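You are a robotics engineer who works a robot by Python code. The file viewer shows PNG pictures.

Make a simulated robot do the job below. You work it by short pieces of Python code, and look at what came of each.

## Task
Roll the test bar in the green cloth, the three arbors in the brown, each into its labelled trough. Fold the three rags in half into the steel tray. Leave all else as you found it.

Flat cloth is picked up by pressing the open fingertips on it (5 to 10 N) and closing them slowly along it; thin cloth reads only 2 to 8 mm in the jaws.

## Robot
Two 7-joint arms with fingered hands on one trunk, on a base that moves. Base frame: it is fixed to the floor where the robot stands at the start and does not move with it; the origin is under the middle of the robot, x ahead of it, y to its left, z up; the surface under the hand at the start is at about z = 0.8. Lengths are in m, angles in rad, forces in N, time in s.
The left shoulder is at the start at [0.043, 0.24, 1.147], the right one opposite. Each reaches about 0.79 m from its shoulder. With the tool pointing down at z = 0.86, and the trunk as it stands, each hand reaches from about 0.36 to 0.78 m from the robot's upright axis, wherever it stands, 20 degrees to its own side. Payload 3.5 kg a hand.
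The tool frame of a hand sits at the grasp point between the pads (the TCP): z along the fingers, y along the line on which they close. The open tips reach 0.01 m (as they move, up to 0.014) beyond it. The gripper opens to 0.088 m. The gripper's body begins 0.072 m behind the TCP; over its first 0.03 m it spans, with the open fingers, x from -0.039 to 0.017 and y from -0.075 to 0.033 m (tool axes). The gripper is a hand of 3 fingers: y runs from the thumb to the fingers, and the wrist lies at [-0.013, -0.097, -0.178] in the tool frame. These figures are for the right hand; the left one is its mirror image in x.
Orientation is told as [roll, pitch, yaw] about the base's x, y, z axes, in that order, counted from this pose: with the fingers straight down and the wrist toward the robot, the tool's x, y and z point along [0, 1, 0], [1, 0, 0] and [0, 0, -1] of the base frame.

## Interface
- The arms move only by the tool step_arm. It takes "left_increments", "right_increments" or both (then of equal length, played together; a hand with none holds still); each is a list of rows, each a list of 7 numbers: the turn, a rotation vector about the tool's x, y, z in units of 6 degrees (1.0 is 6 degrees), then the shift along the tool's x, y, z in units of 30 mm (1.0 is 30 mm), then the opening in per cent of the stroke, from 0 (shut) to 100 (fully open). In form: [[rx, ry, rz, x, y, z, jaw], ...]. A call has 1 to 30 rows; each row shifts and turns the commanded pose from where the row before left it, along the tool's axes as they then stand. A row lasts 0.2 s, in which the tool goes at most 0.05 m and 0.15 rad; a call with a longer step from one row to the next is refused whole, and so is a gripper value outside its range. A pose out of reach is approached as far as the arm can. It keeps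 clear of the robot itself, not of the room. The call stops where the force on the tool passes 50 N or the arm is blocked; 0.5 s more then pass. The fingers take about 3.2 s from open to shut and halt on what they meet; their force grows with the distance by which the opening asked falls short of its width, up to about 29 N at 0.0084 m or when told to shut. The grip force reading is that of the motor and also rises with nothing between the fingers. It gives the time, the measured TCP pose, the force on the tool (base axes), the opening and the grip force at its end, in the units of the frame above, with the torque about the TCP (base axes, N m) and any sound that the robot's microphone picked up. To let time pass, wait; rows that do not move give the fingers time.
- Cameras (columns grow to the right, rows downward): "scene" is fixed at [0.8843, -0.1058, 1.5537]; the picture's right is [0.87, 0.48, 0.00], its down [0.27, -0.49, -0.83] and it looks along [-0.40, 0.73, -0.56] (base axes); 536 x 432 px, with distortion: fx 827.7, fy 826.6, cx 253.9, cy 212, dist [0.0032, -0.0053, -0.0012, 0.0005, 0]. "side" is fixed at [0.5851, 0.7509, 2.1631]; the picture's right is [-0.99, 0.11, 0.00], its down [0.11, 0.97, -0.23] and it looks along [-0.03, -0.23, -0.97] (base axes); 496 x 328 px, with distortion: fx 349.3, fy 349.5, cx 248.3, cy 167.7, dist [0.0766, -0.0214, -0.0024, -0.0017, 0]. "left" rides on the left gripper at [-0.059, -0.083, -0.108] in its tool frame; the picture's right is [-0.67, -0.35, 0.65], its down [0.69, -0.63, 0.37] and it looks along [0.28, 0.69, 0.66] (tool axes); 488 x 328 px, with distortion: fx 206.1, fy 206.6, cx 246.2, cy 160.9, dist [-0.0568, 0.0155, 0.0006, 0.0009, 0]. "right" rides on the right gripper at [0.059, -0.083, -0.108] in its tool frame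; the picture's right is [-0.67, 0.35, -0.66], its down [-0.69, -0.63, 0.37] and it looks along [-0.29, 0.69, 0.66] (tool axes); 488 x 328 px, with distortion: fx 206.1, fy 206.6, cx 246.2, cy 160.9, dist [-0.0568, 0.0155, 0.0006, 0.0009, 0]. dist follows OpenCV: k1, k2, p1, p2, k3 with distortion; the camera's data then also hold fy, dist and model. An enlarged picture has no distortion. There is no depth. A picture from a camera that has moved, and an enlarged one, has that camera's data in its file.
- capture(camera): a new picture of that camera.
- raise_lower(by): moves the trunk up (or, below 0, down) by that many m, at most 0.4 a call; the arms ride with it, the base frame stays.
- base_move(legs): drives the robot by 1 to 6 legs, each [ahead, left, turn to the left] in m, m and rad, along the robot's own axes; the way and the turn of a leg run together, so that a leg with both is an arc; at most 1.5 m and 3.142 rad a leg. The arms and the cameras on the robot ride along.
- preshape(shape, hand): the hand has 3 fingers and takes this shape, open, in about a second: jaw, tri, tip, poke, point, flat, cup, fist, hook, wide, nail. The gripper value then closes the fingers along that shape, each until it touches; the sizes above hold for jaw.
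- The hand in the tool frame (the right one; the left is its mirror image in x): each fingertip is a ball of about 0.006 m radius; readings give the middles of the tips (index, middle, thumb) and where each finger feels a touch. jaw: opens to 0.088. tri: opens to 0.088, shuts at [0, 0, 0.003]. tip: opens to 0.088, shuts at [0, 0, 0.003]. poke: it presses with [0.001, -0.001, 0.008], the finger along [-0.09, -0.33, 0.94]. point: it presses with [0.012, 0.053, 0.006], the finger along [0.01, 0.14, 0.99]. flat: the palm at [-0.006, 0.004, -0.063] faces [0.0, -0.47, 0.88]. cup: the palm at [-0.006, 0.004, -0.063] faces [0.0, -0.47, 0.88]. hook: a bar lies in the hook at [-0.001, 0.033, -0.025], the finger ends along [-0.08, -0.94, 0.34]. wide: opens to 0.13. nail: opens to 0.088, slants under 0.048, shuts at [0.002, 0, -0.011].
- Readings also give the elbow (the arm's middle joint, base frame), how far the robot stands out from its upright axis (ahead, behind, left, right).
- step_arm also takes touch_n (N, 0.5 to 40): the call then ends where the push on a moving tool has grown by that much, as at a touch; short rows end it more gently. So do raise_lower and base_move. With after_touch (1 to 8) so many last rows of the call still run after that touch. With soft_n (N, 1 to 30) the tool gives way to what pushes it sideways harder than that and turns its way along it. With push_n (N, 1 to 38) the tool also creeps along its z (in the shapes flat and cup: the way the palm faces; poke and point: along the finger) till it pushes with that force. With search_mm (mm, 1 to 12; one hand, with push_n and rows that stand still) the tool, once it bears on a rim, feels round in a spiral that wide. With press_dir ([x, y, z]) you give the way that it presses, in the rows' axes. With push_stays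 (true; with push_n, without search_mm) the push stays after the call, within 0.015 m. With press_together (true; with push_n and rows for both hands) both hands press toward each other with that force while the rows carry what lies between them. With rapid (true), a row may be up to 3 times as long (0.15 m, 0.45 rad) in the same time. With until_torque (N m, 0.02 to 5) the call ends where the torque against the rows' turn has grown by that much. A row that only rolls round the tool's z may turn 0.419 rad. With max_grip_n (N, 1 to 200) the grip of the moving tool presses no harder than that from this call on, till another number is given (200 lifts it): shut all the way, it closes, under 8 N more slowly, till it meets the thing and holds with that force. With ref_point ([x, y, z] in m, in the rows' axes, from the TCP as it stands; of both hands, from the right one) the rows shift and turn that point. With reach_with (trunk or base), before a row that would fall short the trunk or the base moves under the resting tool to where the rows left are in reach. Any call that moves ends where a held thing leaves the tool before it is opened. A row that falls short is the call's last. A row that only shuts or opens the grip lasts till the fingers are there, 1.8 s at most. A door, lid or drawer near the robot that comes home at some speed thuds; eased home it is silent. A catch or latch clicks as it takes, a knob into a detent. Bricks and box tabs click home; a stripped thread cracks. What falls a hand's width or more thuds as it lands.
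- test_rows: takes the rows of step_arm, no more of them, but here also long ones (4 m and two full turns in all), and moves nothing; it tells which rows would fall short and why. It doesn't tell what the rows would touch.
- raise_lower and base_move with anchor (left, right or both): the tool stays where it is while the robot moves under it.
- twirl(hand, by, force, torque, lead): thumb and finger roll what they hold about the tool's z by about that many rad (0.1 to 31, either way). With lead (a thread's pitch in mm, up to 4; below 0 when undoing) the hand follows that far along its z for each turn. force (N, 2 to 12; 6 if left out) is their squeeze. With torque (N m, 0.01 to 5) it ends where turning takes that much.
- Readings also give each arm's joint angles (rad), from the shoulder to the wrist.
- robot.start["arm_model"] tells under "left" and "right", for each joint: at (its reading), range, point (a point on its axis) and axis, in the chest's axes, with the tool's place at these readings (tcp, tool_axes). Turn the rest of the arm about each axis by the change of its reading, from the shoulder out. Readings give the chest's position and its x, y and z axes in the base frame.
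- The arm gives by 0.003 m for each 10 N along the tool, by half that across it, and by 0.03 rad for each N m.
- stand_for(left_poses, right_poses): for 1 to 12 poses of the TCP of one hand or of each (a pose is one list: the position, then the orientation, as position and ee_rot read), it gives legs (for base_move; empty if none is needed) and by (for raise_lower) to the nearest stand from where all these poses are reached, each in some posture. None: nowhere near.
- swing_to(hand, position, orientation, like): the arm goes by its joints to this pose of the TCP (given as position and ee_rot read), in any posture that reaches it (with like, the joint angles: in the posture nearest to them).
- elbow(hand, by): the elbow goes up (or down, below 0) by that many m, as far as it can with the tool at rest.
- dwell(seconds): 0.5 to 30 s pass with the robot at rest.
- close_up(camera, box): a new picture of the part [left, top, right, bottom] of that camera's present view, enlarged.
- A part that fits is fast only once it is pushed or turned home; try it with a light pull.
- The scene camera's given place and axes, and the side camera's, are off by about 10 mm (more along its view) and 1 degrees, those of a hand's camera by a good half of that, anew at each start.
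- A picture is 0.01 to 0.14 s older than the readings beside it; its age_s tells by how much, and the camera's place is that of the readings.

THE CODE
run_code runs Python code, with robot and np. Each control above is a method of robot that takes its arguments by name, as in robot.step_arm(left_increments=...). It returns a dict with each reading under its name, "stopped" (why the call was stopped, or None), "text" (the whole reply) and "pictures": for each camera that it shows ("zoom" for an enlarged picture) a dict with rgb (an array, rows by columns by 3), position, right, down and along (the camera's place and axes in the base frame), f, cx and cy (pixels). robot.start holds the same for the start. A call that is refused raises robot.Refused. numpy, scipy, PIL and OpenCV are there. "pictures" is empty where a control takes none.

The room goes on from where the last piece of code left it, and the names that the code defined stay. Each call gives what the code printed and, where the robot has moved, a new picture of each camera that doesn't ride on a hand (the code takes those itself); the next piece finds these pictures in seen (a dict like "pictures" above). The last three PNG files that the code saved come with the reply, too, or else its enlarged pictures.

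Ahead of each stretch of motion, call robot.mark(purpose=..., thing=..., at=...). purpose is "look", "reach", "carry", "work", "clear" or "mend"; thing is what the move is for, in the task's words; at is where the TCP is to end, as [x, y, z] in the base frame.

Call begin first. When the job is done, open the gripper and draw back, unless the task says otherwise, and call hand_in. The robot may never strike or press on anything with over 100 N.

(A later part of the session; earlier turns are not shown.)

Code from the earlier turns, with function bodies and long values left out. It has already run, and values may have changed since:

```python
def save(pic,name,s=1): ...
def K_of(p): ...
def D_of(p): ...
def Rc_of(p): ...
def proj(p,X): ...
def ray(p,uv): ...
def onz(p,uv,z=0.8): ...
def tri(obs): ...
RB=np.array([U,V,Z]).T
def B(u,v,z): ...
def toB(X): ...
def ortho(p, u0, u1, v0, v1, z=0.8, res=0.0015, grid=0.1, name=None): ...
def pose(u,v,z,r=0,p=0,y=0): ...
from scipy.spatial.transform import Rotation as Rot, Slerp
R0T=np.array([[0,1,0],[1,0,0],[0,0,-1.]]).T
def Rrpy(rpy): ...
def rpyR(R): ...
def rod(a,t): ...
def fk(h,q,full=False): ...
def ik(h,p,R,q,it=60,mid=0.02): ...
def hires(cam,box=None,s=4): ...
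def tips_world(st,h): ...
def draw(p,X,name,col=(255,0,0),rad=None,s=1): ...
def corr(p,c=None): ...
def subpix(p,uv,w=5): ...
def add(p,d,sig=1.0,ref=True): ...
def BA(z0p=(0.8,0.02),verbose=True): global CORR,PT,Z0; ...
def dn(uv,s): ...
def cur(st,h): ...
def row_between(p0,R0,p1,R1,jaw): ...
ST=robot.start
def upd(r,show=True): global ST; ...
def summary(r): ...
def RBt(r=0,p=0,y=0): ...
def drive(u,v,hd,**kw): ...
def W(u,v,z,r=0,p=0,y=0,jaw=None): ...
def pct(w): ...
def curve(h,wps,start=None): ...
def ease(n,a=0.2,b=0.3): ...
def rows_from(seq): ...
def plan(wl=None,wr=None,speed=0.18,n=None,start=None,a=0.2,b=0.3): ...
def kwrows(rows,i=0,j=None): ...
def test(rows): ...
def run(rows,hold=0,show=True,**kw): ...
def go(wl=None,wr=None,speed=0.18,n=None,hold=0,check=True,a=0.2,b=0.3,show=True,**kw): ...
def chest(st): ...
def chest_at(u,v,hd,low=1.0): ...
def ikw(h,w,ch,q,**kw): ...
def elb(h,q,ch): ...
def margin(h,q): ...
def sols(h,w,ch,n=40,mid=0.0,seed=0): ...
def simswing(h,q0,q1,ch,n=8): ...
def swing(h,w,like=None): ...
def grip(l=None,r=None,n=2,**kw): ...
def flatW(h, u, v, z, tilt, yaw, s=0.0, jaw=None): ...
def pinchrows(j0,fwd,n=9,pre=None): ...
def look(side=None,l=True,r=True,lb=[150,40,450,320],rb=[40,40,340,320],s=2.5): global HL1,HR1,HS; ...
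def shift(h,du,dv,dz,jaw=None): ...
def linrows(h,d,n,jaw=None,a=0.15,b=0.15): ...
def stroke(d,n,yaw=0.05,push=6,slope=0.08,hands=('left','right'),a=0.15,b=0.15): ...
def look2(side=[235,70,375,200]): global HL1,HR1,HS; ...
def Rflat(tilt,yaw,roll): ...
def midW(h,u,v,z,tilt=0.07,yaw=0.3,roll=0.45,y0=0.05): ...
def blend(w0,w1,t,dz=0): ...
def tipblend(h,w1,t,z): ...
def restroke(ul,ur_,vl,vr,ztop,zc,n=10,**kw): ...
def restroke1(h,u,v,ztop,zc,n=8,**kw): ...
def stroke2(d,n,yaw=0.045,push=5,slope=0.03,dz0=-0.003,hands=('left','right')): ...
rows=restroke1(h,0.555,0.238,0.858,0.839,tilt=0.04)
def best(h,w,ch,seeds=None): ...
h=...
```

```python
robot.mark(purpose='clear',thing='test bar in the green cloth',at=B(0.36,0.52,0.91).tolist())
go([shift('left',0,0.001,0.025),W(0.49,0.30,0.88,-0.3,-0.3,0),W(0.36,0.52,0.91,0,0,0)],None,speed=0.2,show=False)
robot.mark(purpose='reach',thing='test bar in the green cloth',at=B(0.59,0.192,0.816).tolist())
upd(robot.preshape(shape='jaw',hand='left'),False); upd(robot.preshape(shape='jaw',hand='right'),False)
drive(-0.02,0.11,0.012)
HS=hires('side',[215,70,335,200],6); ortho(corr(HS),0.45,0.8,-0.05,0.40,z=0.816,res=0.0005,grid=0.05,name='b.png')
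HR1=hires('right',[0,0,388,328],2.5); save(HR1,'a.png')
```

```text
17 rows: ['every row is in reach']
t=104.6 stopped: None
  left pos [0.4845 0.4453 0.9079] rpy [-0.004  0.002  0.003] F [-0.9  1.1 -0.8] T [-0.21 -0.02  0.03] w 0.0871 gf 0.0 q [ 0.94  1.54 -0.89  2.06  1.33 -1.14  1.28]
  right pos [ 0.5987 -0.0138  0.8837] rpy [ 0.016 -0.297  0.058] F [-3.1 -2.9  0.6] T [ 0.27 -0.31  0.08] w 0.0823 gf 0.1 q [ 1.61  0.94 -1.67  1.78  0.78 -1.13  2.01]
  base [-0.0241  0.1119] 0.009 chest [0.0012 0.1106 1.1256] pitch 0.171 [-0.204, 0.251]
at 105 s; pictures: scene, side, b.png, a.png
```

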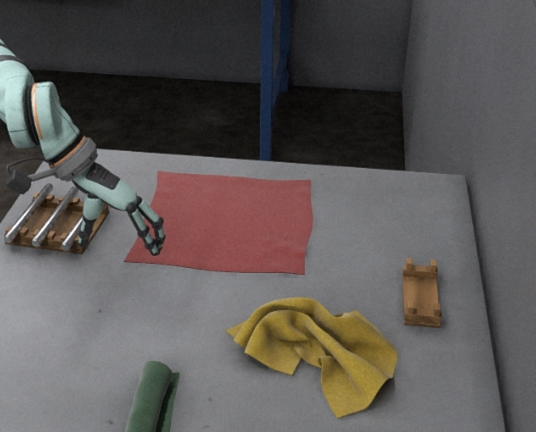

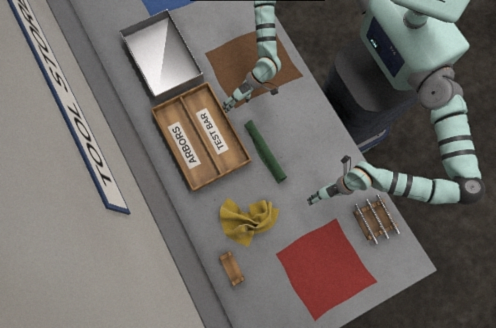

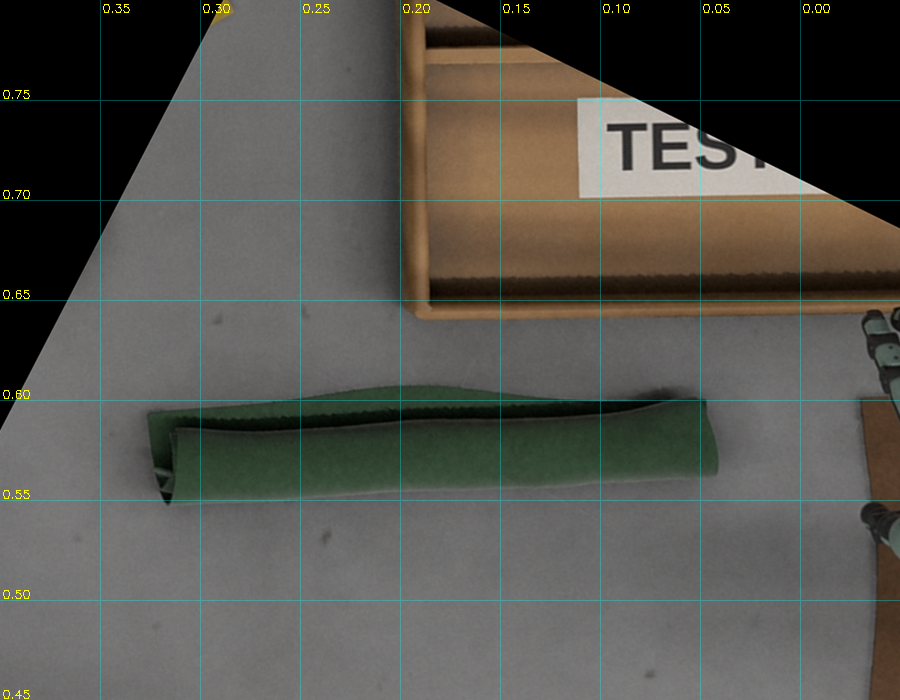

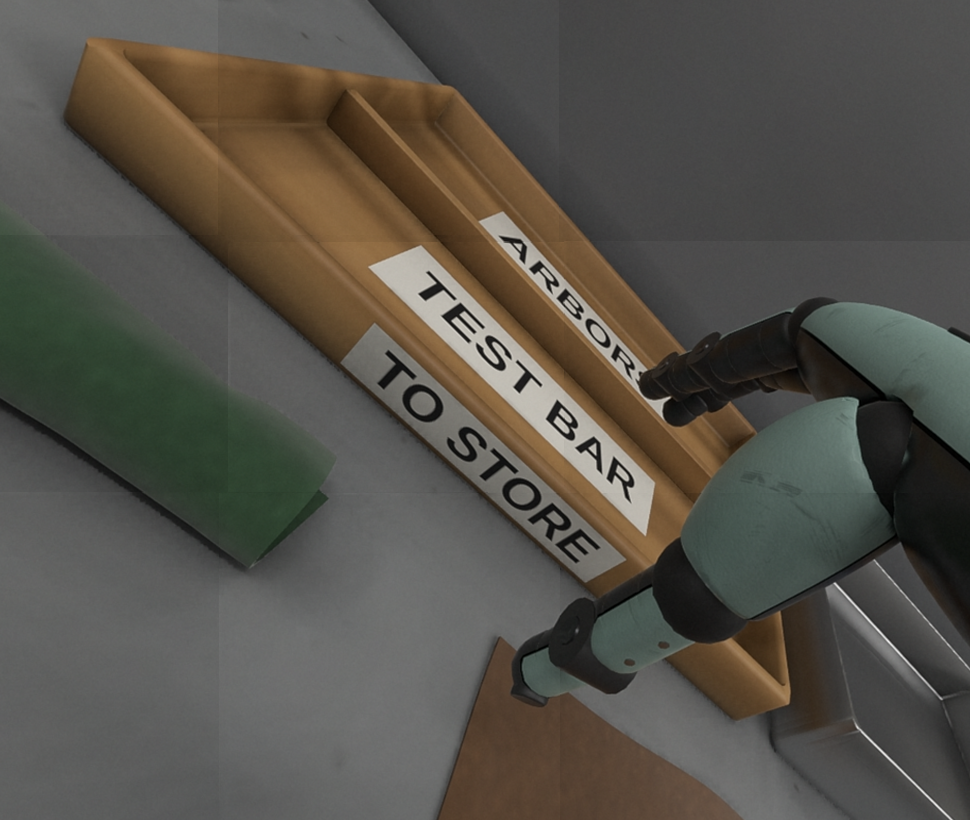

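```python
JAW={'left':100.,'right':100.}
robot.mark(purpose='reach',thing='test bar in the green cloth',at=B(0.572,0.192,0.815).tolist())
go(None,[W(0.575,0.13,0.882,0,-0.2,0.045,68),W(0.567,0.188,0.852,0,-0.15,0.045,58),W(0.5725,0.192,0.8155,0,-0.15,0.045,56)],n=11)
grip(r=0,n=2,max_grip_n=20); print(ST['right_fingertips'])
HR1=hires('right',[60,60,340,300],3); save(HR1,'a.png')
z=robot.close_up(camera='scene',box=[70,310,230,432])['pictures']['zoom']; z['cam']='scene'; save(z,'c.png',1.7)
```

```text
11 rows: ['every row is in reach']
t=107.7 stopped: None
  left pos [0.4845 0.4458 0.9076] rpy [-0.004  0.002  0.003] F [-0.4  0.5 -1.8] T [-0.11 -0.09  0.05] w 0.0871 gf 0.1 q [ 0.94  1.54 -0.89  2.06  1.33 -1.14  1.28]
  right pos [0.5718 0.1912 0.8164] rpy [-0.002 -0.15   0.05 ] F [-1.7  0.  -0.4] T [ 0.01 -0.14 -0.1 ] w 0.0506 gf 0.1 q [ 1.62  0.26 -1.64  1.25  1.05 -1.3   2.03]
  base [-0.0241  0.112 ] 0.009 chest [0.0007 0.1118 1.126 ] pitch 0.17 [-0.204, 0.251]
  > right joints allow a turn about the tool's z of: [0.873, -0.873]
t=109.8 stopped: None
  left pos [0.4845 0.4458 0.9077] rpy [-0.004  0.002  0.003] F [-0.4  0.5 -1.8] T [-0.15 -0.1   0.04] w 0.0871 gf 0.0 q [ 0.94  1.54 -0.89  2.06  1.33 -1.14  1.28]
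  right pos [0.5723 0.1909 0.8166] rpy [ 0.    -0.15   0.048] F [ 0.4 -1.2  1.1] T [ 0.21 -0.06 -0.06] w 0.0185 gf 19.7 q [ 1.62  0.26 -1.64  1.25  1.05 -1.3   2.04]
  base [-0.0241  0.112 ] 0.009 chest [0.0008 0.1117 1.126 ] pitch 0.17 [-0.204, 0.251]
  > right joints allow a turn about the tool's z of: [0.873, -0.873]
[[0.0059, 0.0153, 0.0037], [-0.0092, 0.0167, 0.0028], [0.0002, -0.0216, 0.0031]]
at 110 s; pictures: scene, side, a.png, c.png
```

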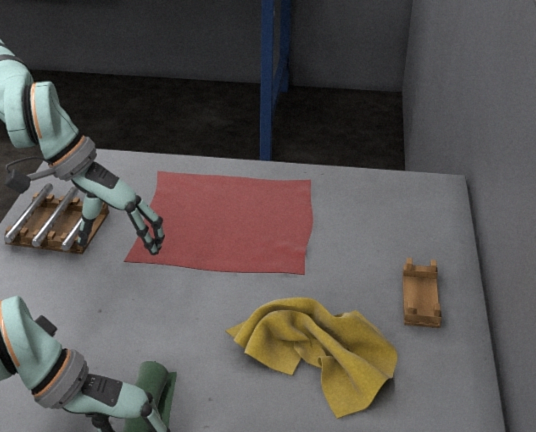

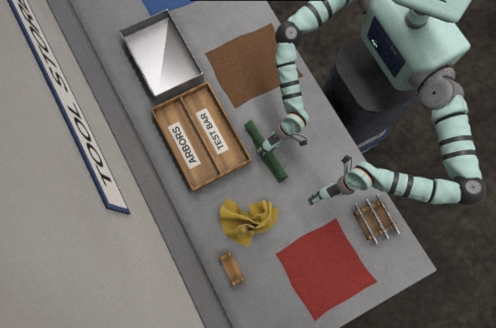

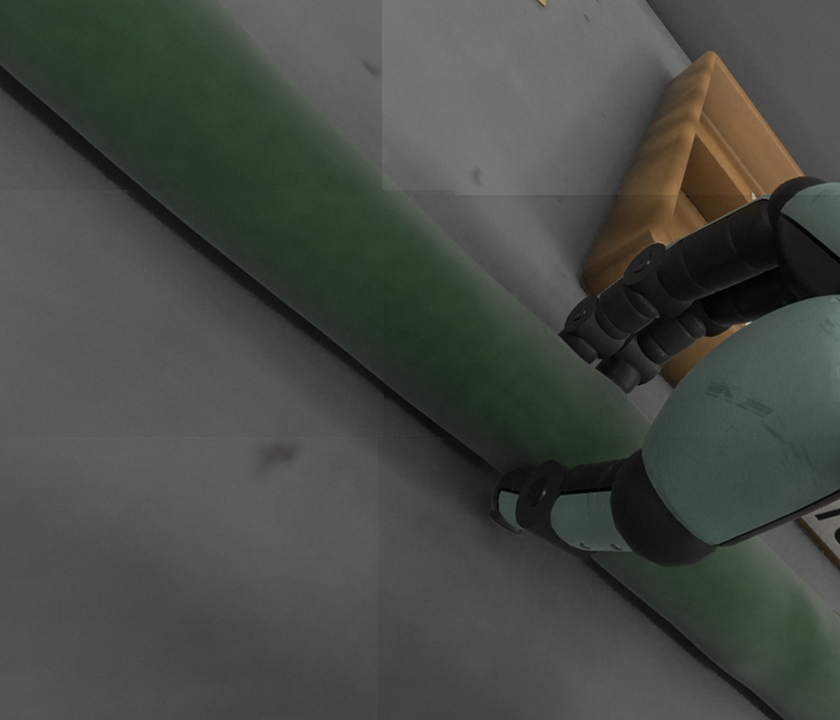

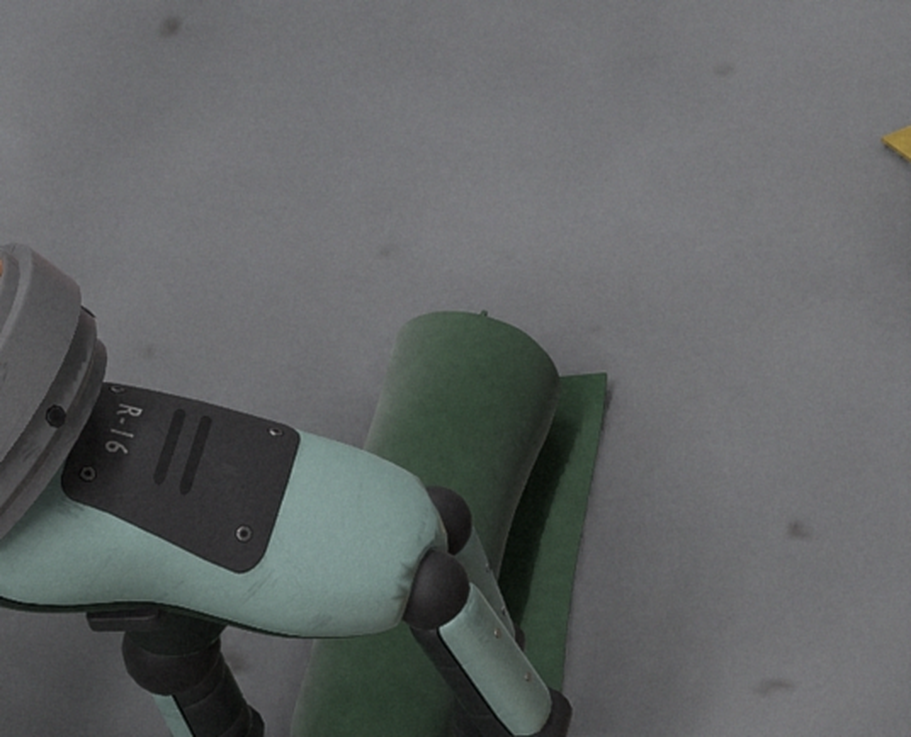

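```python
robot.mark(purpose='carry',thing='test bar in the green cloth',at=B(0.705,0.009,0.824).tolist())
go(None,[shift('right',0,0,0.018)],n=4,max_grip_n=200,check=False); print(ST['right_fingertips'])
HR1=hires('right',[0,0,488,328],2); save(HR1,'a.png')
z=robot.close_up(camera='scene',box=[70,290,260,432])['pictures']['zoom']; z['cam']='scene'; save(z,'c.png',1.7)
HL1=hires('left',[250,0,488,200],4); save(HL1,'b.png')
```

```text
t=110.9 stopped: None
  left pos [0.4848 0.446  0.9075] rpy [-0.004  0.002  0.003] F [ 0.5 -0.2 -1.2] T [-0.03  0.06  0.  ] w 0.0871 gf 0.1 q [ 0.94  1.54 -0.89  2.06  1.33 -1.14  1.28]
  right pos [0.5721 0.1909 0.8342] rpy [ 0.   -0.15  0.05] F [-0.5 -0.1 -9. ] T [ 0.17 -0.28 -0.08] w 0.0131 gf 28.9 q [ 1.65  0.29 -1.62  1.29  1.08 -1.33  2.03]
  base [-0.0241  0.112 ] 0.009 chest [0.0017 0.1119 1.126 ] pitch 0.171 [-0.204, 0.251]
  > right joints allow a turn about the tool's z of: [0.873, -0.873]
[[0.0049, 0.0137, 0.0049], [-0.0087, 0.016, 0.004], [-0.0026, -0.0229, 0.0028]]
at 114 s; pictures: scene, side, a.png, c.png, b.png
```

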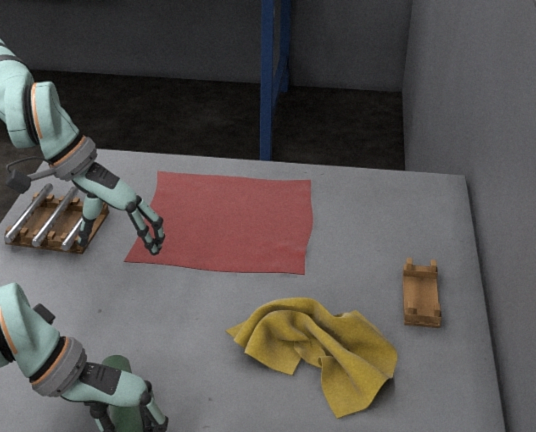

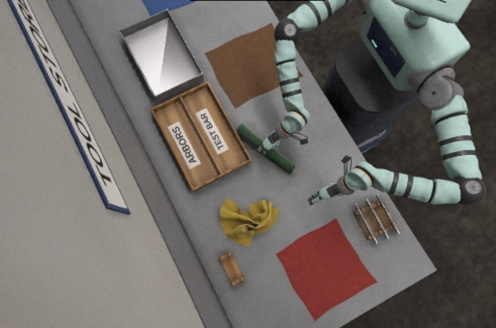

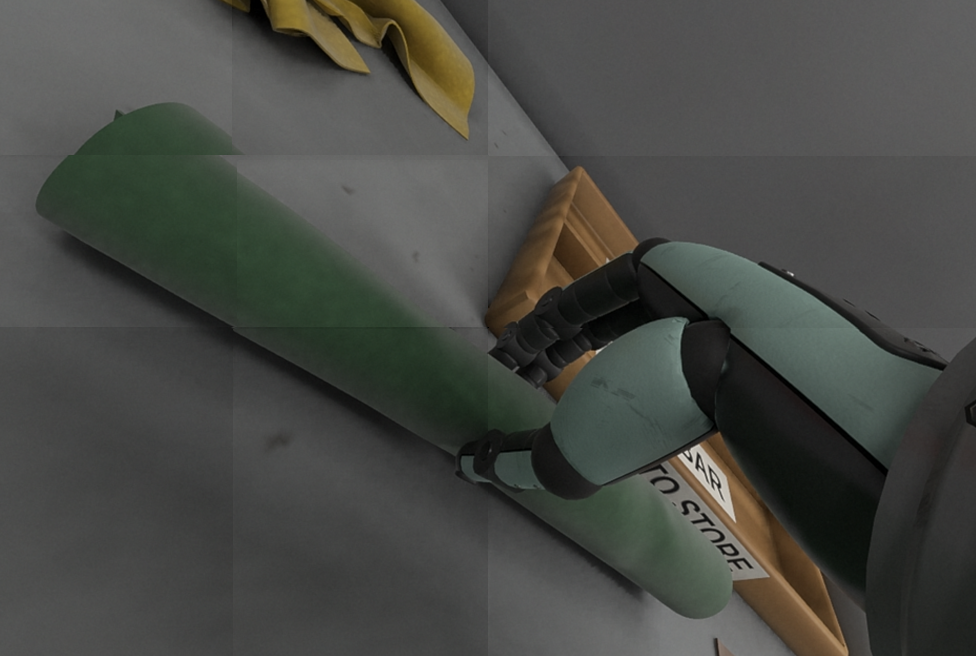

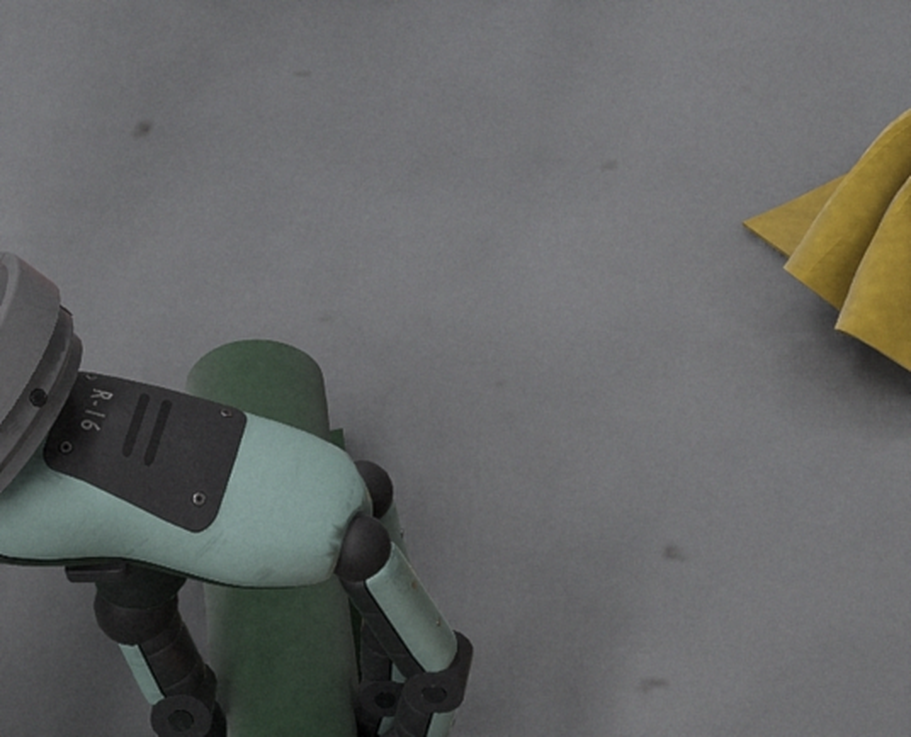

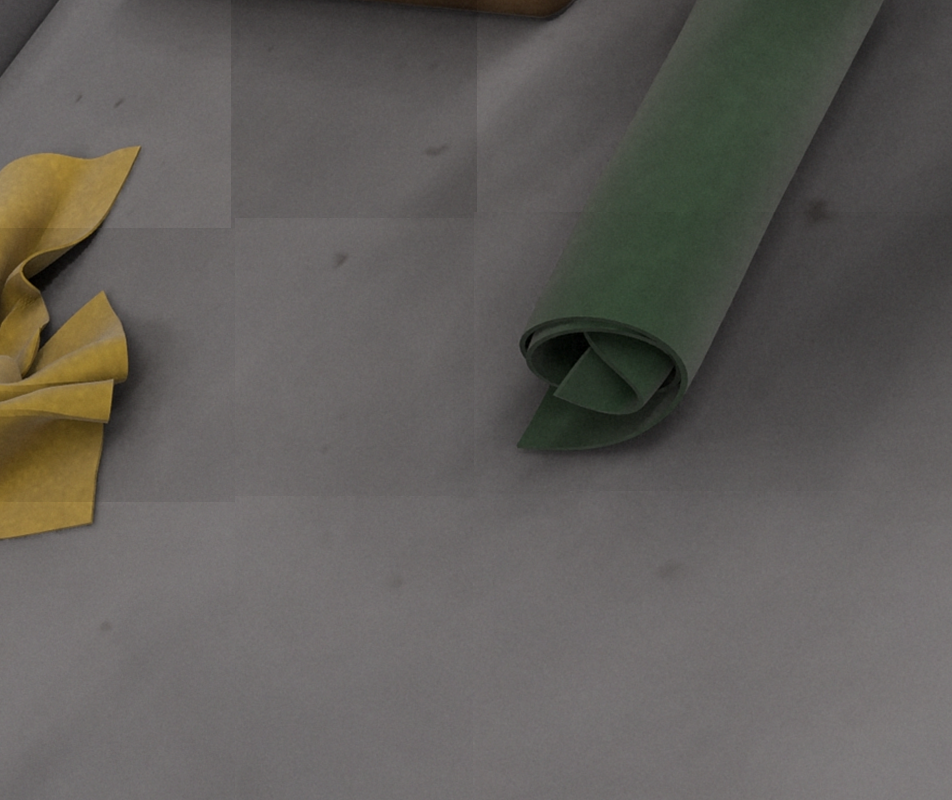

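```python
HS=hires('side',[215,90,315,190],6); ortho(corr(HS),0.45,0.72,0.0,0.40,z=0.832,res=0.0005,grid=0.05,name='b.png')
r=robot.capture(camera='right'); print(r['text'])
HR1=hires('right',[0,0,488,328],2); save(HR1,'a.png')
r=robot.test_rows(right_increments=[[0,0,0,0,0,0,0]]); print(r['text'])
```

```text
taken
every row is in reach
right fingertips at the last pose, as now bent (base frame): [[0.472, 0.396, 0.831], [0.483, 0.385, 0.832], [0.448, 0.368, 0.829]]
at 114 s; pictures: scene, side, b.png, a.png
```

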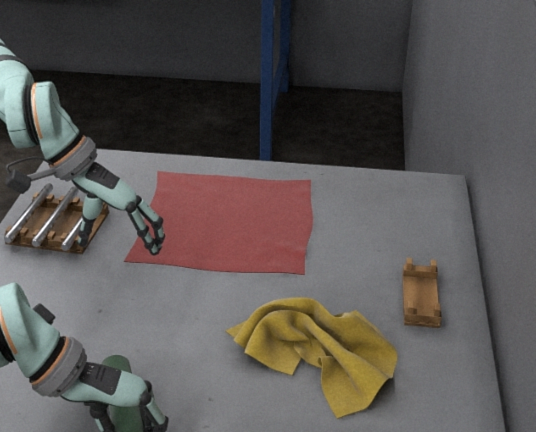

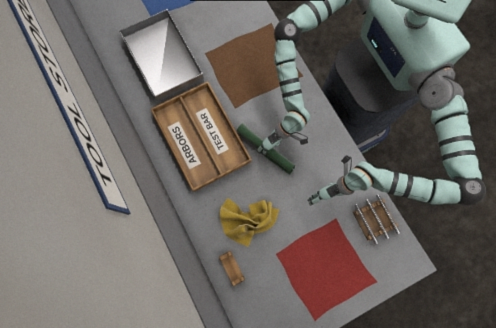

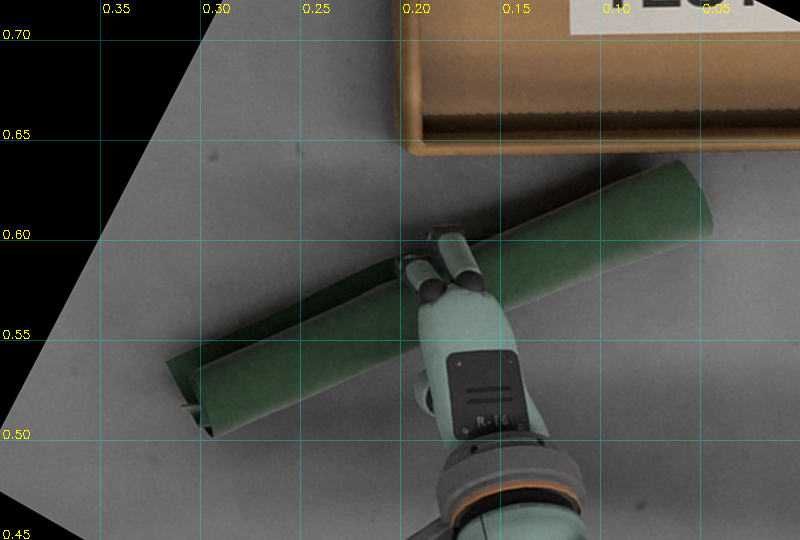

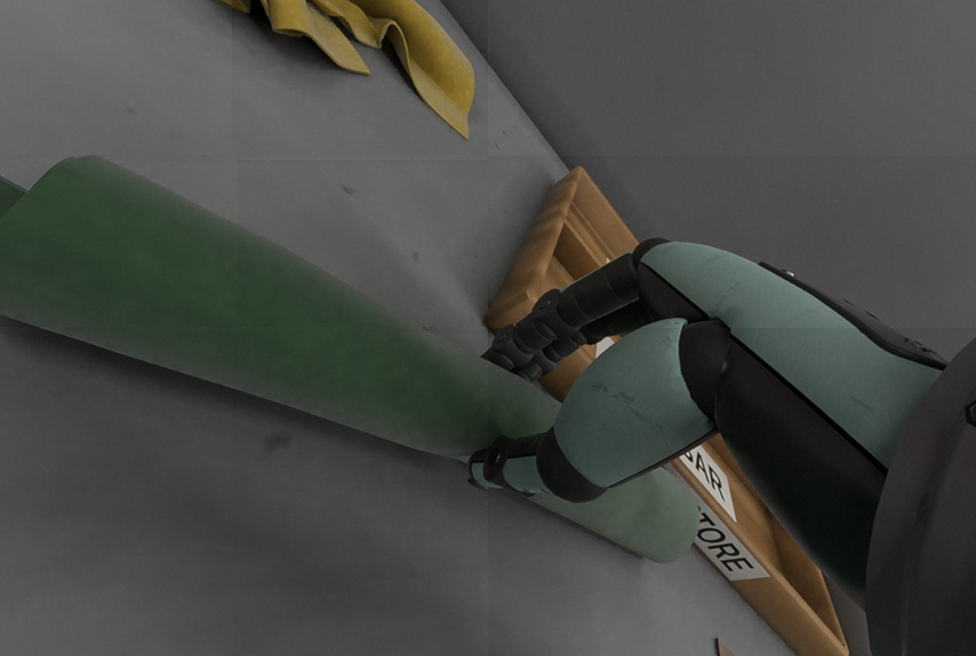

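```python
upd(robot.dwell(seconds=1.0)); print(ST['right_fingertips'],ST['right_mean force'])
HS=hires('side',[215,90,315,190],6); ortho(corr(HS),0.45,0.72,0.0,0.40,z=0.832,res=0.0005,grid=0.05,name='b.png')
HL1=hires('left',[250,0,488,200],4); save(HL1,'a.png')
```

```text
t=114.7 stopped: None
  left pos [0.485  0.4459 0.9073] rpy [-0.004  0.004  0.003] F [ 0.4 -0.1 -1.2] T [-0.05  0.02  0.01] w 0.0871 gf 0.1 q [ 0.94  1.54 -0.89  2.06  1.33 -1.14  1.28]
  right pos [0.5723 0.1909 0.8341] rpy [ 0.    -0.15   0.048] F [-6.1 -0.7 -8.8] T [ 0.13 -0.29 -0.11] w 0.009 gf 28.8 q [ 1.65  0.29 -1.62  1.29  1.08 -1.33  2.03]
  base [-0.0241  0.112 ] 0.009 chest [0.0018 0.1119 1.126 ] pitch 0.171 [-0.204, 0.251]
  > right_touch: [[0.0038, 0.0066, 0.0033], [-0.0102, 0.0122, 0.0051], -]
[[0.0059, 0.0111, 0.0053], [-0.0081, 0.0175, 0.0052], [-0.0087, -0.0227, 0.0029]] [-0.26, -0.83, -9.39]
at 115 s; pictures: scene, side, b.png, a.png
```

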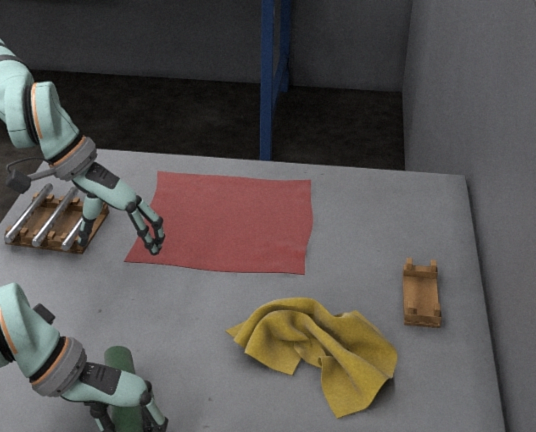

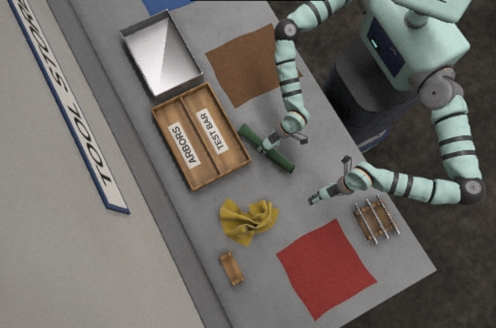

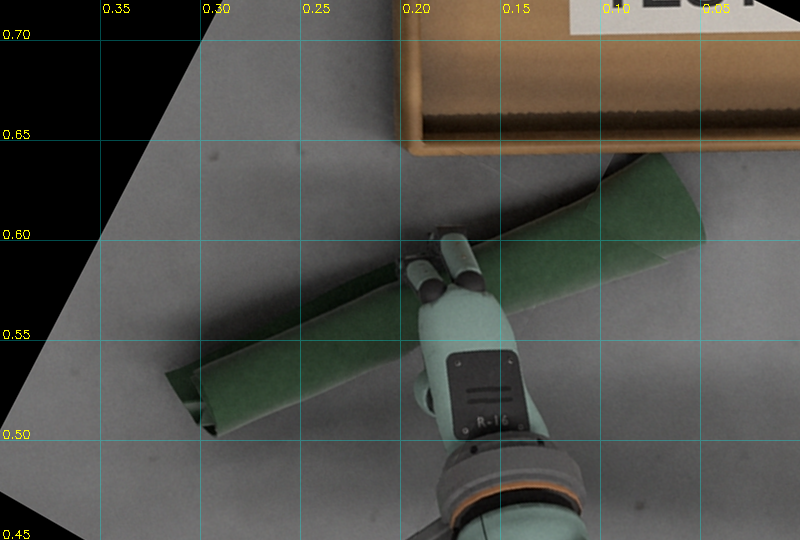

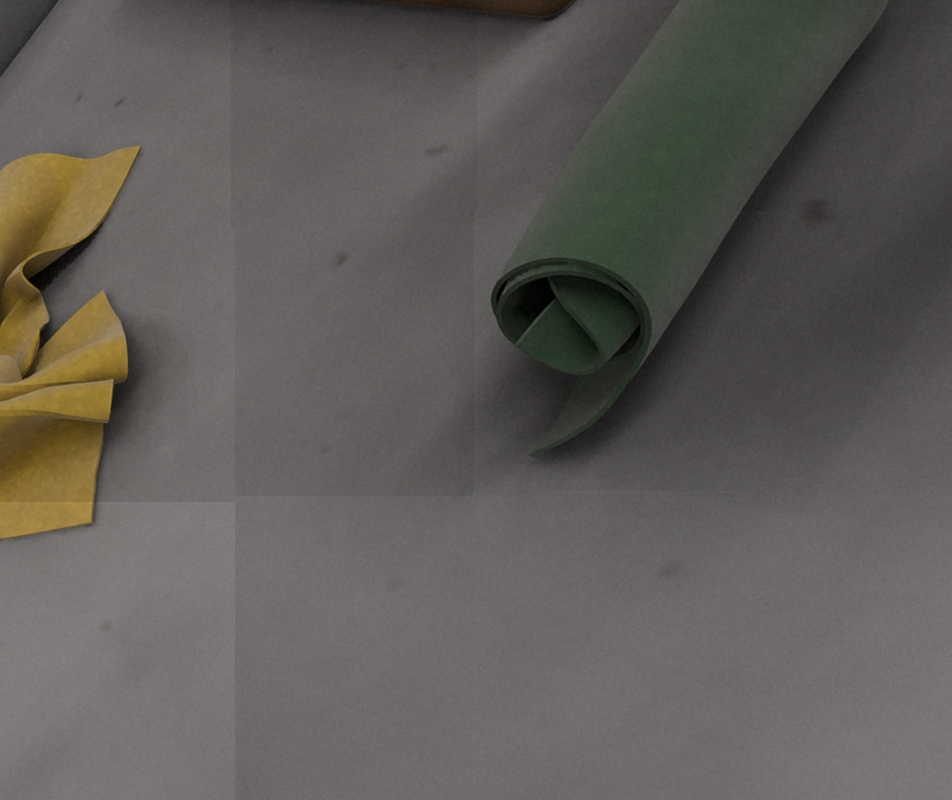

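```python
robot.mark(purpose='mend',thing='test bar in the green cloth',at=B(0.56,0.191,0.817).tolist())
go(None,[W(0.566,0.191,0.830,0,-0.15,-0.16),W(0.558,0.191,0.8175,0,-0.15,-0.32)],n=7,check=False,max_grip_n=12)
print(ST['right_fingertips'])
HS=hires('side',[215,90,315,190],6); ortho(corr(HS),0.45,0.72,0.0,0.40,z=0.817,res=0.0005,grid=0.05,name='b.png')
HL1=hires('left',[250,0,488,200],4); save(HL1,'a.png')
```

```text
t=117.2 stopped: None
  left pos [0.4844 0.4459 0.9073] rpy [-0.004  0.002  0.003] F [ 0.2  0.7 -1.5] T [-0.07 -0.05 -0.06] w 0.0871 gf 0.1 q [ 0.94  1.54 -0.89  2.06  1.33 -1.14  1.28]
  right pos [0.5582 0.1912 0.8193] rpy [-0.004 -0.148 -0.32 ] F [ 2.  -0.2 -1.2] T [ 0.02 -0.02  0.1 ] w 0.0097 gf 11.6 q [ 1.65  0.13 -1.62  1.12  1.27 -1.66  2.4 ]
  base [-0.0241  0.112 ] 0.009 chest [0.0011 0.1121 1.1254] pitch 0.171 [-0.204, 0.251]
  > right joints allow a turn about the tool's z of: [0.524, -1.222]
[[0.0065, 0.0104, 0.005], [-0.0088, 0.0143, 0.0044], [-0.0029, -0.0249, 0.0038]]
at 119 s; pictures: scene, side, b.png, a.png
```

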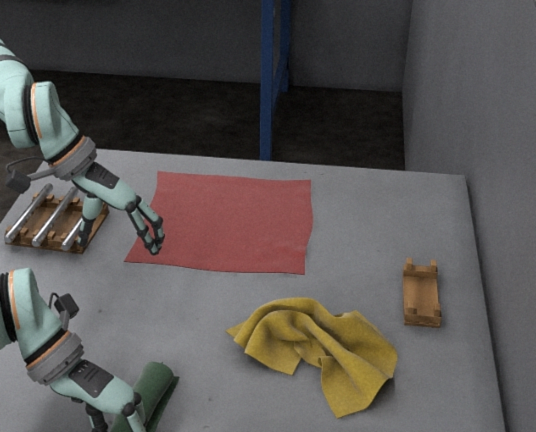

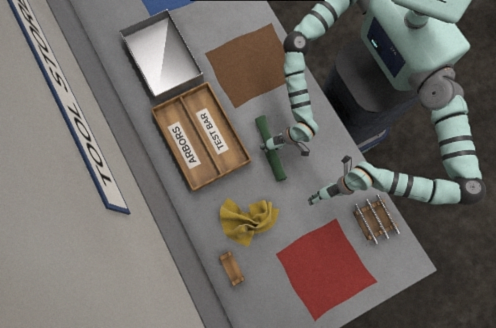

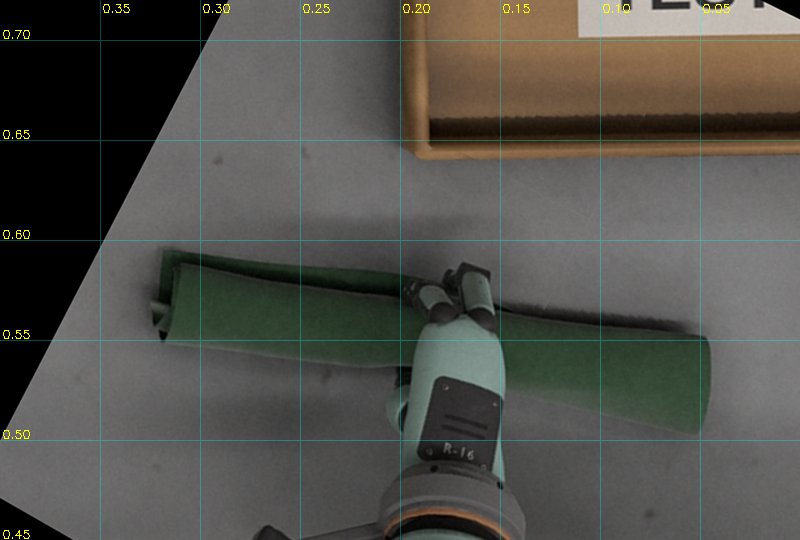

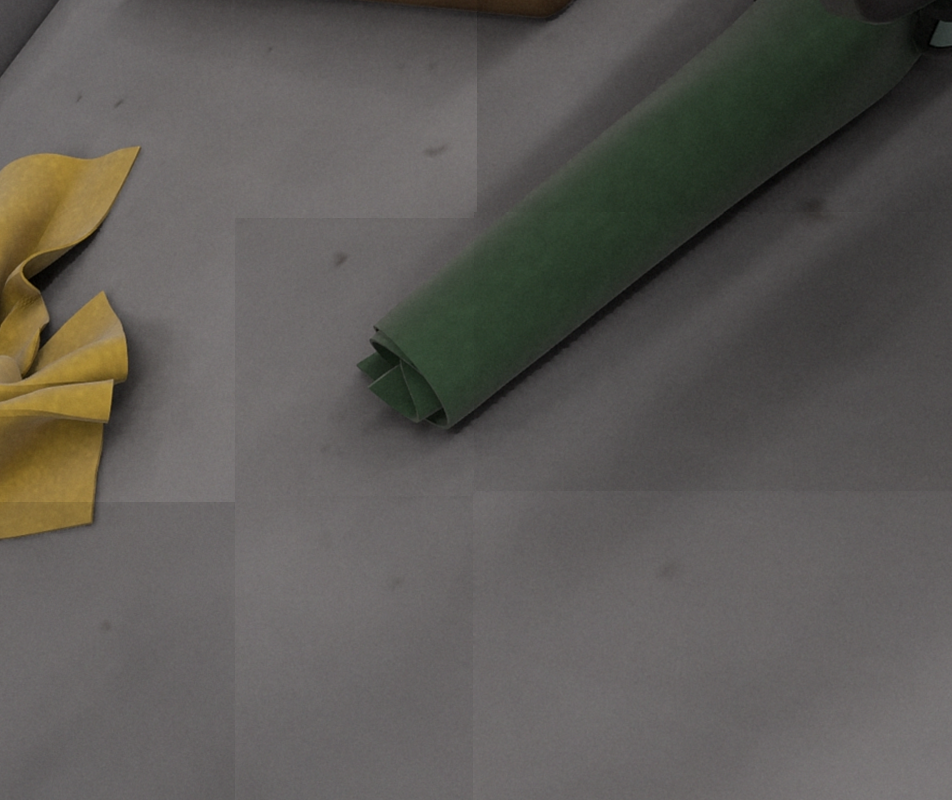

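```python
def two(u,v,z,half,yaw=0.0,pit=0.0,roll=0.22,toe=0.1,jaw=None):
    out=[]
    for s in (1,-1):
        R=RB@Rot.from_euler('z',yaw).as_matrix()@Rot.from_euler('y',pit).as_matrix()@Rot.from_euler('z',-s*toe).as_matrix()@Rot.from_euler('x',-s*roll).as_matrix()@R0T
        out.append((B(u-s*half*np.sin(yaw),v+s*half*np.cos(yaw),z),R,jaw))
    return out
w=two(0.552,0.19,0.811,0.058,-0.12)
for x,s in zip(w,(-1,1)): print('cam',toB(x[0]+x[1]@np.array([s*0.059,-0.083,-0.108])),'wrist',toB(x[0]+x[1]@np.array([-s*0.013,-0.097,-0.178])))
for ur,vr,low in [(-0.024,0.112,0.17),(-0.024,0.112,0.7),(-0.024,0.112,1.0),(-0.005,0.02,0.17),(-0.005,0.02,0.7),(-0.005,0.06,0.7)]:
    ch=chest_at(ur,vr,0.01,low); o=[]
    for ws in (two(0.552,0.19,0.811,0.058,-0.12),two(0.735,0.009,0.865,0.058,0.017,-0.1),two(0.708,0.009,0.82,0.058,0.017,-0.1)):
        for h,x in zip(('left','right'),ws):
            q=best(h,x,ch); o.append(None if q is None else (round(float(q[3]),2),round(float(margin(h,q)),2)))
    print(ur,vr,low,o)
```

```text
cam [0.4705 0.2325 0.9293] wrist [0.4755 0.319  0.9819]
cam [0.4628 0.1681 0.9293] wrist [0.447  0.0828 0.9819]
-0.024 0.112 0.17 [(1.61, 0.9), (1.54, 0.95), None, (0.61, 0.58), None, (0.82, 0.79)]
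-0.024 0.112 0.7 [(1.84, 0.67), (1.76, 0.76), (0.5, 0.46), (1.03, 1.0), (0.8, 0.72), (1.19, 1.16)]
-0.024 0.112 1.0 [(1.94, 0.57), (1.85, 0.67), (0.75, 0.72), (1.17, 1.13), (0.99, 0.83), (1.32, 1.19)]
-0.005 0.02 0.17 [(1.68, 0.83), (1.35, 0.69), (0.66, 0.62), (0.75, 0.71), (0.84, 0.81), (0.91, 0.88)]
-0.005 0.02 0.7 [(1.9, 0.61), (1.58, 0.78), (1.05, 1.02), (1.11, 1.07), (1.21, 1.06), (1.26, 1.09)]
-0.005 0.06 0.7 [(1.92, 0.59), (1.7, 0.78), (0.96, 0.9), (1.15, 1.12), (1.13, 0.95), (1.29, 1.13)]
at 119 s; pictures: none, as the robot has not moved
```

```python
robot.mark(purpose='mend',thing='test bar in the green cloth',at=B(0.545,0.132,0.811).tolist())
rows,seq=plan(None,[W(0.556,0.191,0.845,0,-0.13,-0.3,58),W(0.53,0.21,0.875,0,-0.05,-0.15,62)],n=6)
for r in rows['right']: r[6]=max(r[6],56)
rows['right']=[[0,0,0,0,0,0,j] for j in (28,38,48,56)]+rows['right']
run(rows,show=False,max_grip_n=14)
drive(-0.005,0.02,0.012)
HS=hires('side',[215,90,315,190],6); ortho(corr(HS),0.45,0.72,0.0,0.40,z=0.817,res=0.0005,grid=0.05,name='b.png')
HL1=hires('left',[200,0,488,300],3); save(HL1,'a.png')
HR1=hires('right',[0,0,488,328],2); save(HR1,'c.png')
```

```text
t=125.2 stopped: None
  left pos [0.504  0.3534 0.9082] rpy [-0.002  0.003  0.004] F [-0.2  1.1 -1.1] T [-0.05  0.03 -0.15] w 0.0871 gf 0.0 q [ 0.95  1.54 -0.89  2.06  1.33 -1.15  1.28]
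  right pos [0.5496 0.1178 0.8732] rpy [ 0.005 -0.051 -0.151] F [-0.2 -0.8 -0.3] T [ 0.03 -0.06 -0.07] w 0.0527 gf 0.2 q [ 1.72  0.24 -1.52  1.33  1.38 -1.68  2.26]
  base [-0.0037  0.0185] 0.014 chest [0.0212 0.0183 1.1254] pitch 0.171 [-0.203, 0.251]
at 125 s; pictures: scene, side, b.png, a.png, c.png
```

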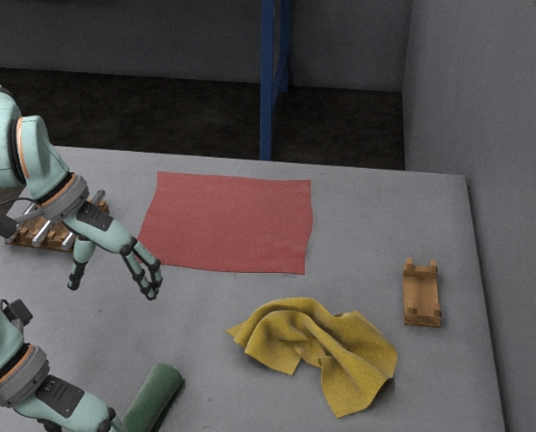

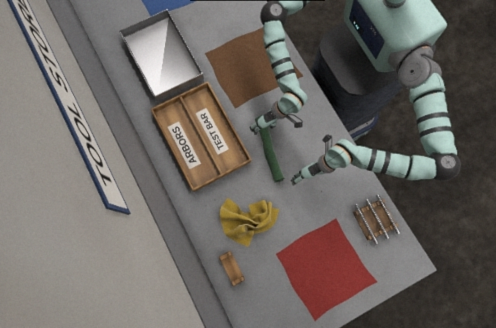

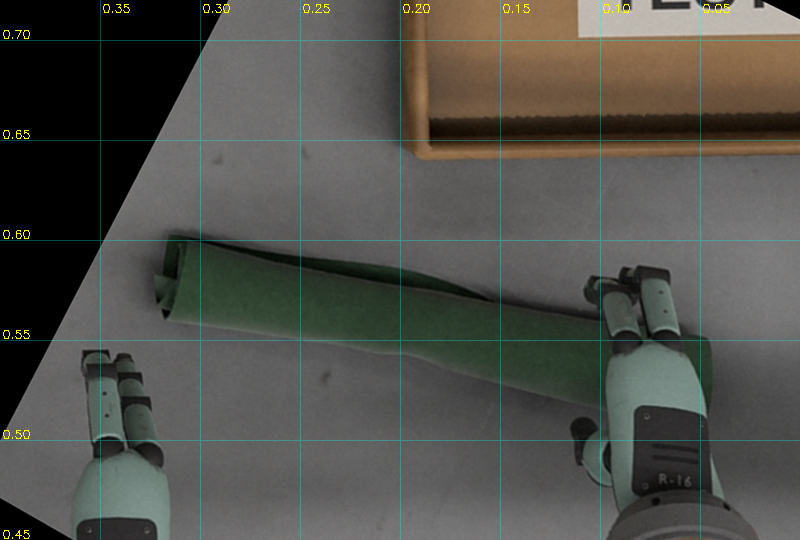

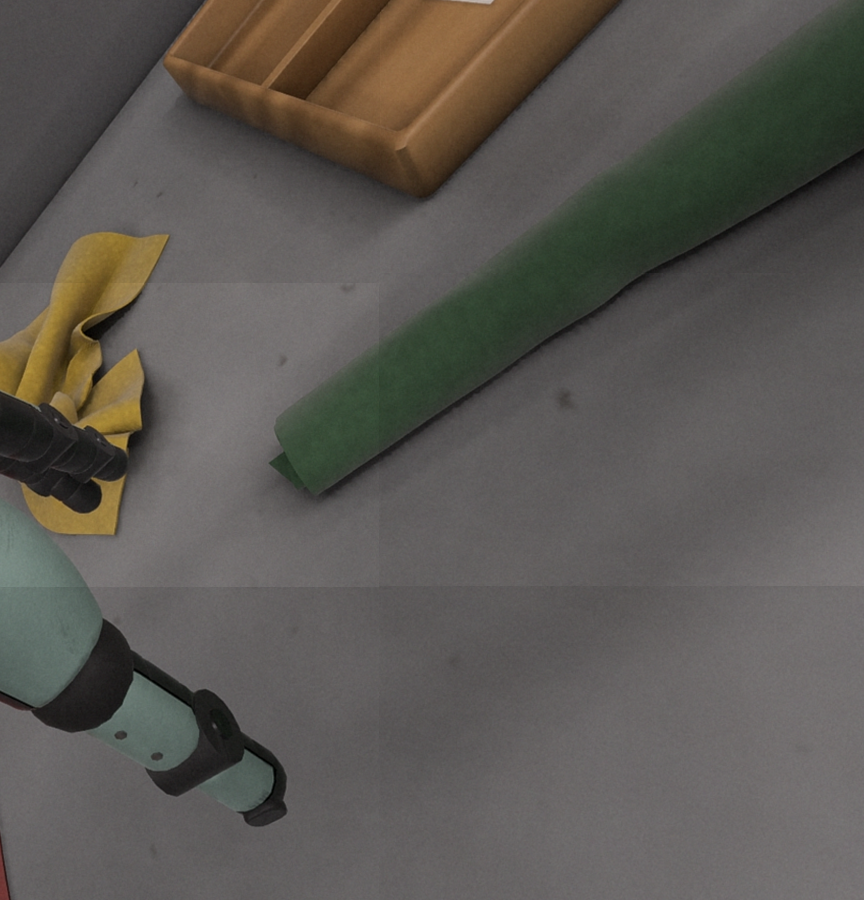

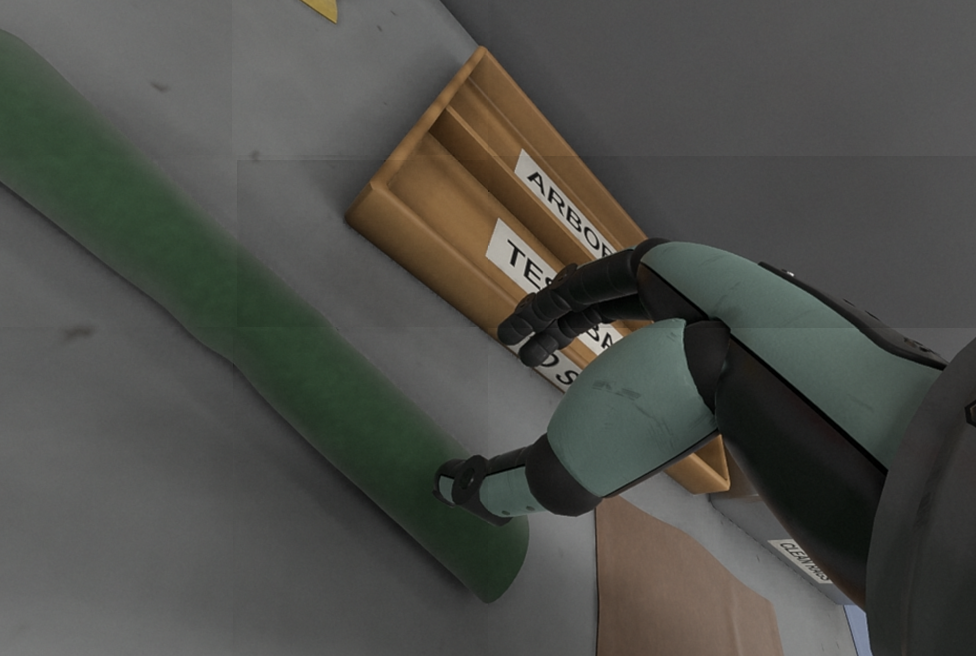

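```python
robot.mark(purpose='reach',thing='test bar in the green cloth',at=B(0.569,0.247,0.8135).tolist())
a=two(0.557,0.19,0.85,0.064,-0.17,jaw=64); b=two(0.5585,0.19,0.8138,0.058,-0.17,jaw=62)
go([a[0],b[0]],[a[1],b[1]],n=9)
grip(0,0,n=2,max_grip_n=14)
for h in JAW: print(h,toB(tips_world(ST,h)).round(4).tolist(),ST[h+'_fingertips'])
look([215,90,315,190],lb=[150,0,488,300],rb=[0,0,338,300],s=2)
```

```text
9 rows: ['every row is in reach']
t=127.5 stopped: None
  left pos [0.5679 0.2494 0.8134] rpy [-0.222  0.    -0.266] F [0.  1.2 0.1] T [-0.09  0.24 -0.07] w 0.0536 gf 0.0 q [ 0.94  1.09 -0.93  1.65  1.36 -0.89  0.81]
  right pos [0.548  0.1348 0.8139] rpy [ 0.218 -0.002 -0.071] F [ 0.2 -2.  -1.1] T [ 0.31 -0.2   0.15] w 0.0533 gf 0.0 q [ 1.54  0.27 -1.5   1.34  1.08 -1.35  2.19]
  base [-0.0038  0.0186] 0.014 chest [0.0208 0.0204 1.1254] pitch 0.171 [-0.203, 0.251]
  > left joints allow a turn about the tool's z of: [1.745, -1.745]
  > right joints allow a turn about the tool's z of: [1.047, -1.047]
t=130.9 stopped: None
  left pos [0.5684 0.2491 0.8138] rpy [-0.22   0.    -0.265] F [-0.2  3.7 -0.7] T [-0.2   0.1   0.02] w 0.0175 gf 13.8 q [ 0.94  1.09 -0.93  1.65  1.36 -0.89  0.82]
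  right pos [0.5483 0.1344 0.8136] rpy [ 0.218 -0.002 -0.071] F [ 0.1 -4.  -0.6] T [ 0.29 -0.07  0.16] w 0.0202 gf 14.2 q [ 1.54  0.27 -1.5   1.34  1.08 -1.35  2.19]
  base [-0.0038  0.0186] 0.014 chest [0.0213 0.0207 1.1254] pitch 0.171 [-0.203, 0.251]
  > right_touch: [[0.0048, 0.0096, 0.0017], -, -]
  > left joints allow a turn about the tool's z of: [1.745, -1.745]
  > right joints allow a turn about the tool's z of: [1.047, -1.047]
left [[0.5813, 0.2389, 0.8112], [0.5824, 0.2536, 0.8084], [0.5466, 0.2538, 0.8108]] [[-0.0057, 0.0151, 0.0039], [0.009, 0.0124, 0.0035], [-0.0005, -0.0222, 0.0032]]
right [[0.5634, 0.139, 0.8112], [0.5625, 0.1259, 0.8079], [0.5247, 0.1369, 0.8104]] [[0.005, 0.0147, 0.0036], [-0.0086, 0.0147, 0.004], [0.0001, -0.0238, 0.0033]]
at 131 s; pictures: scene, side, a.png, b.png
```

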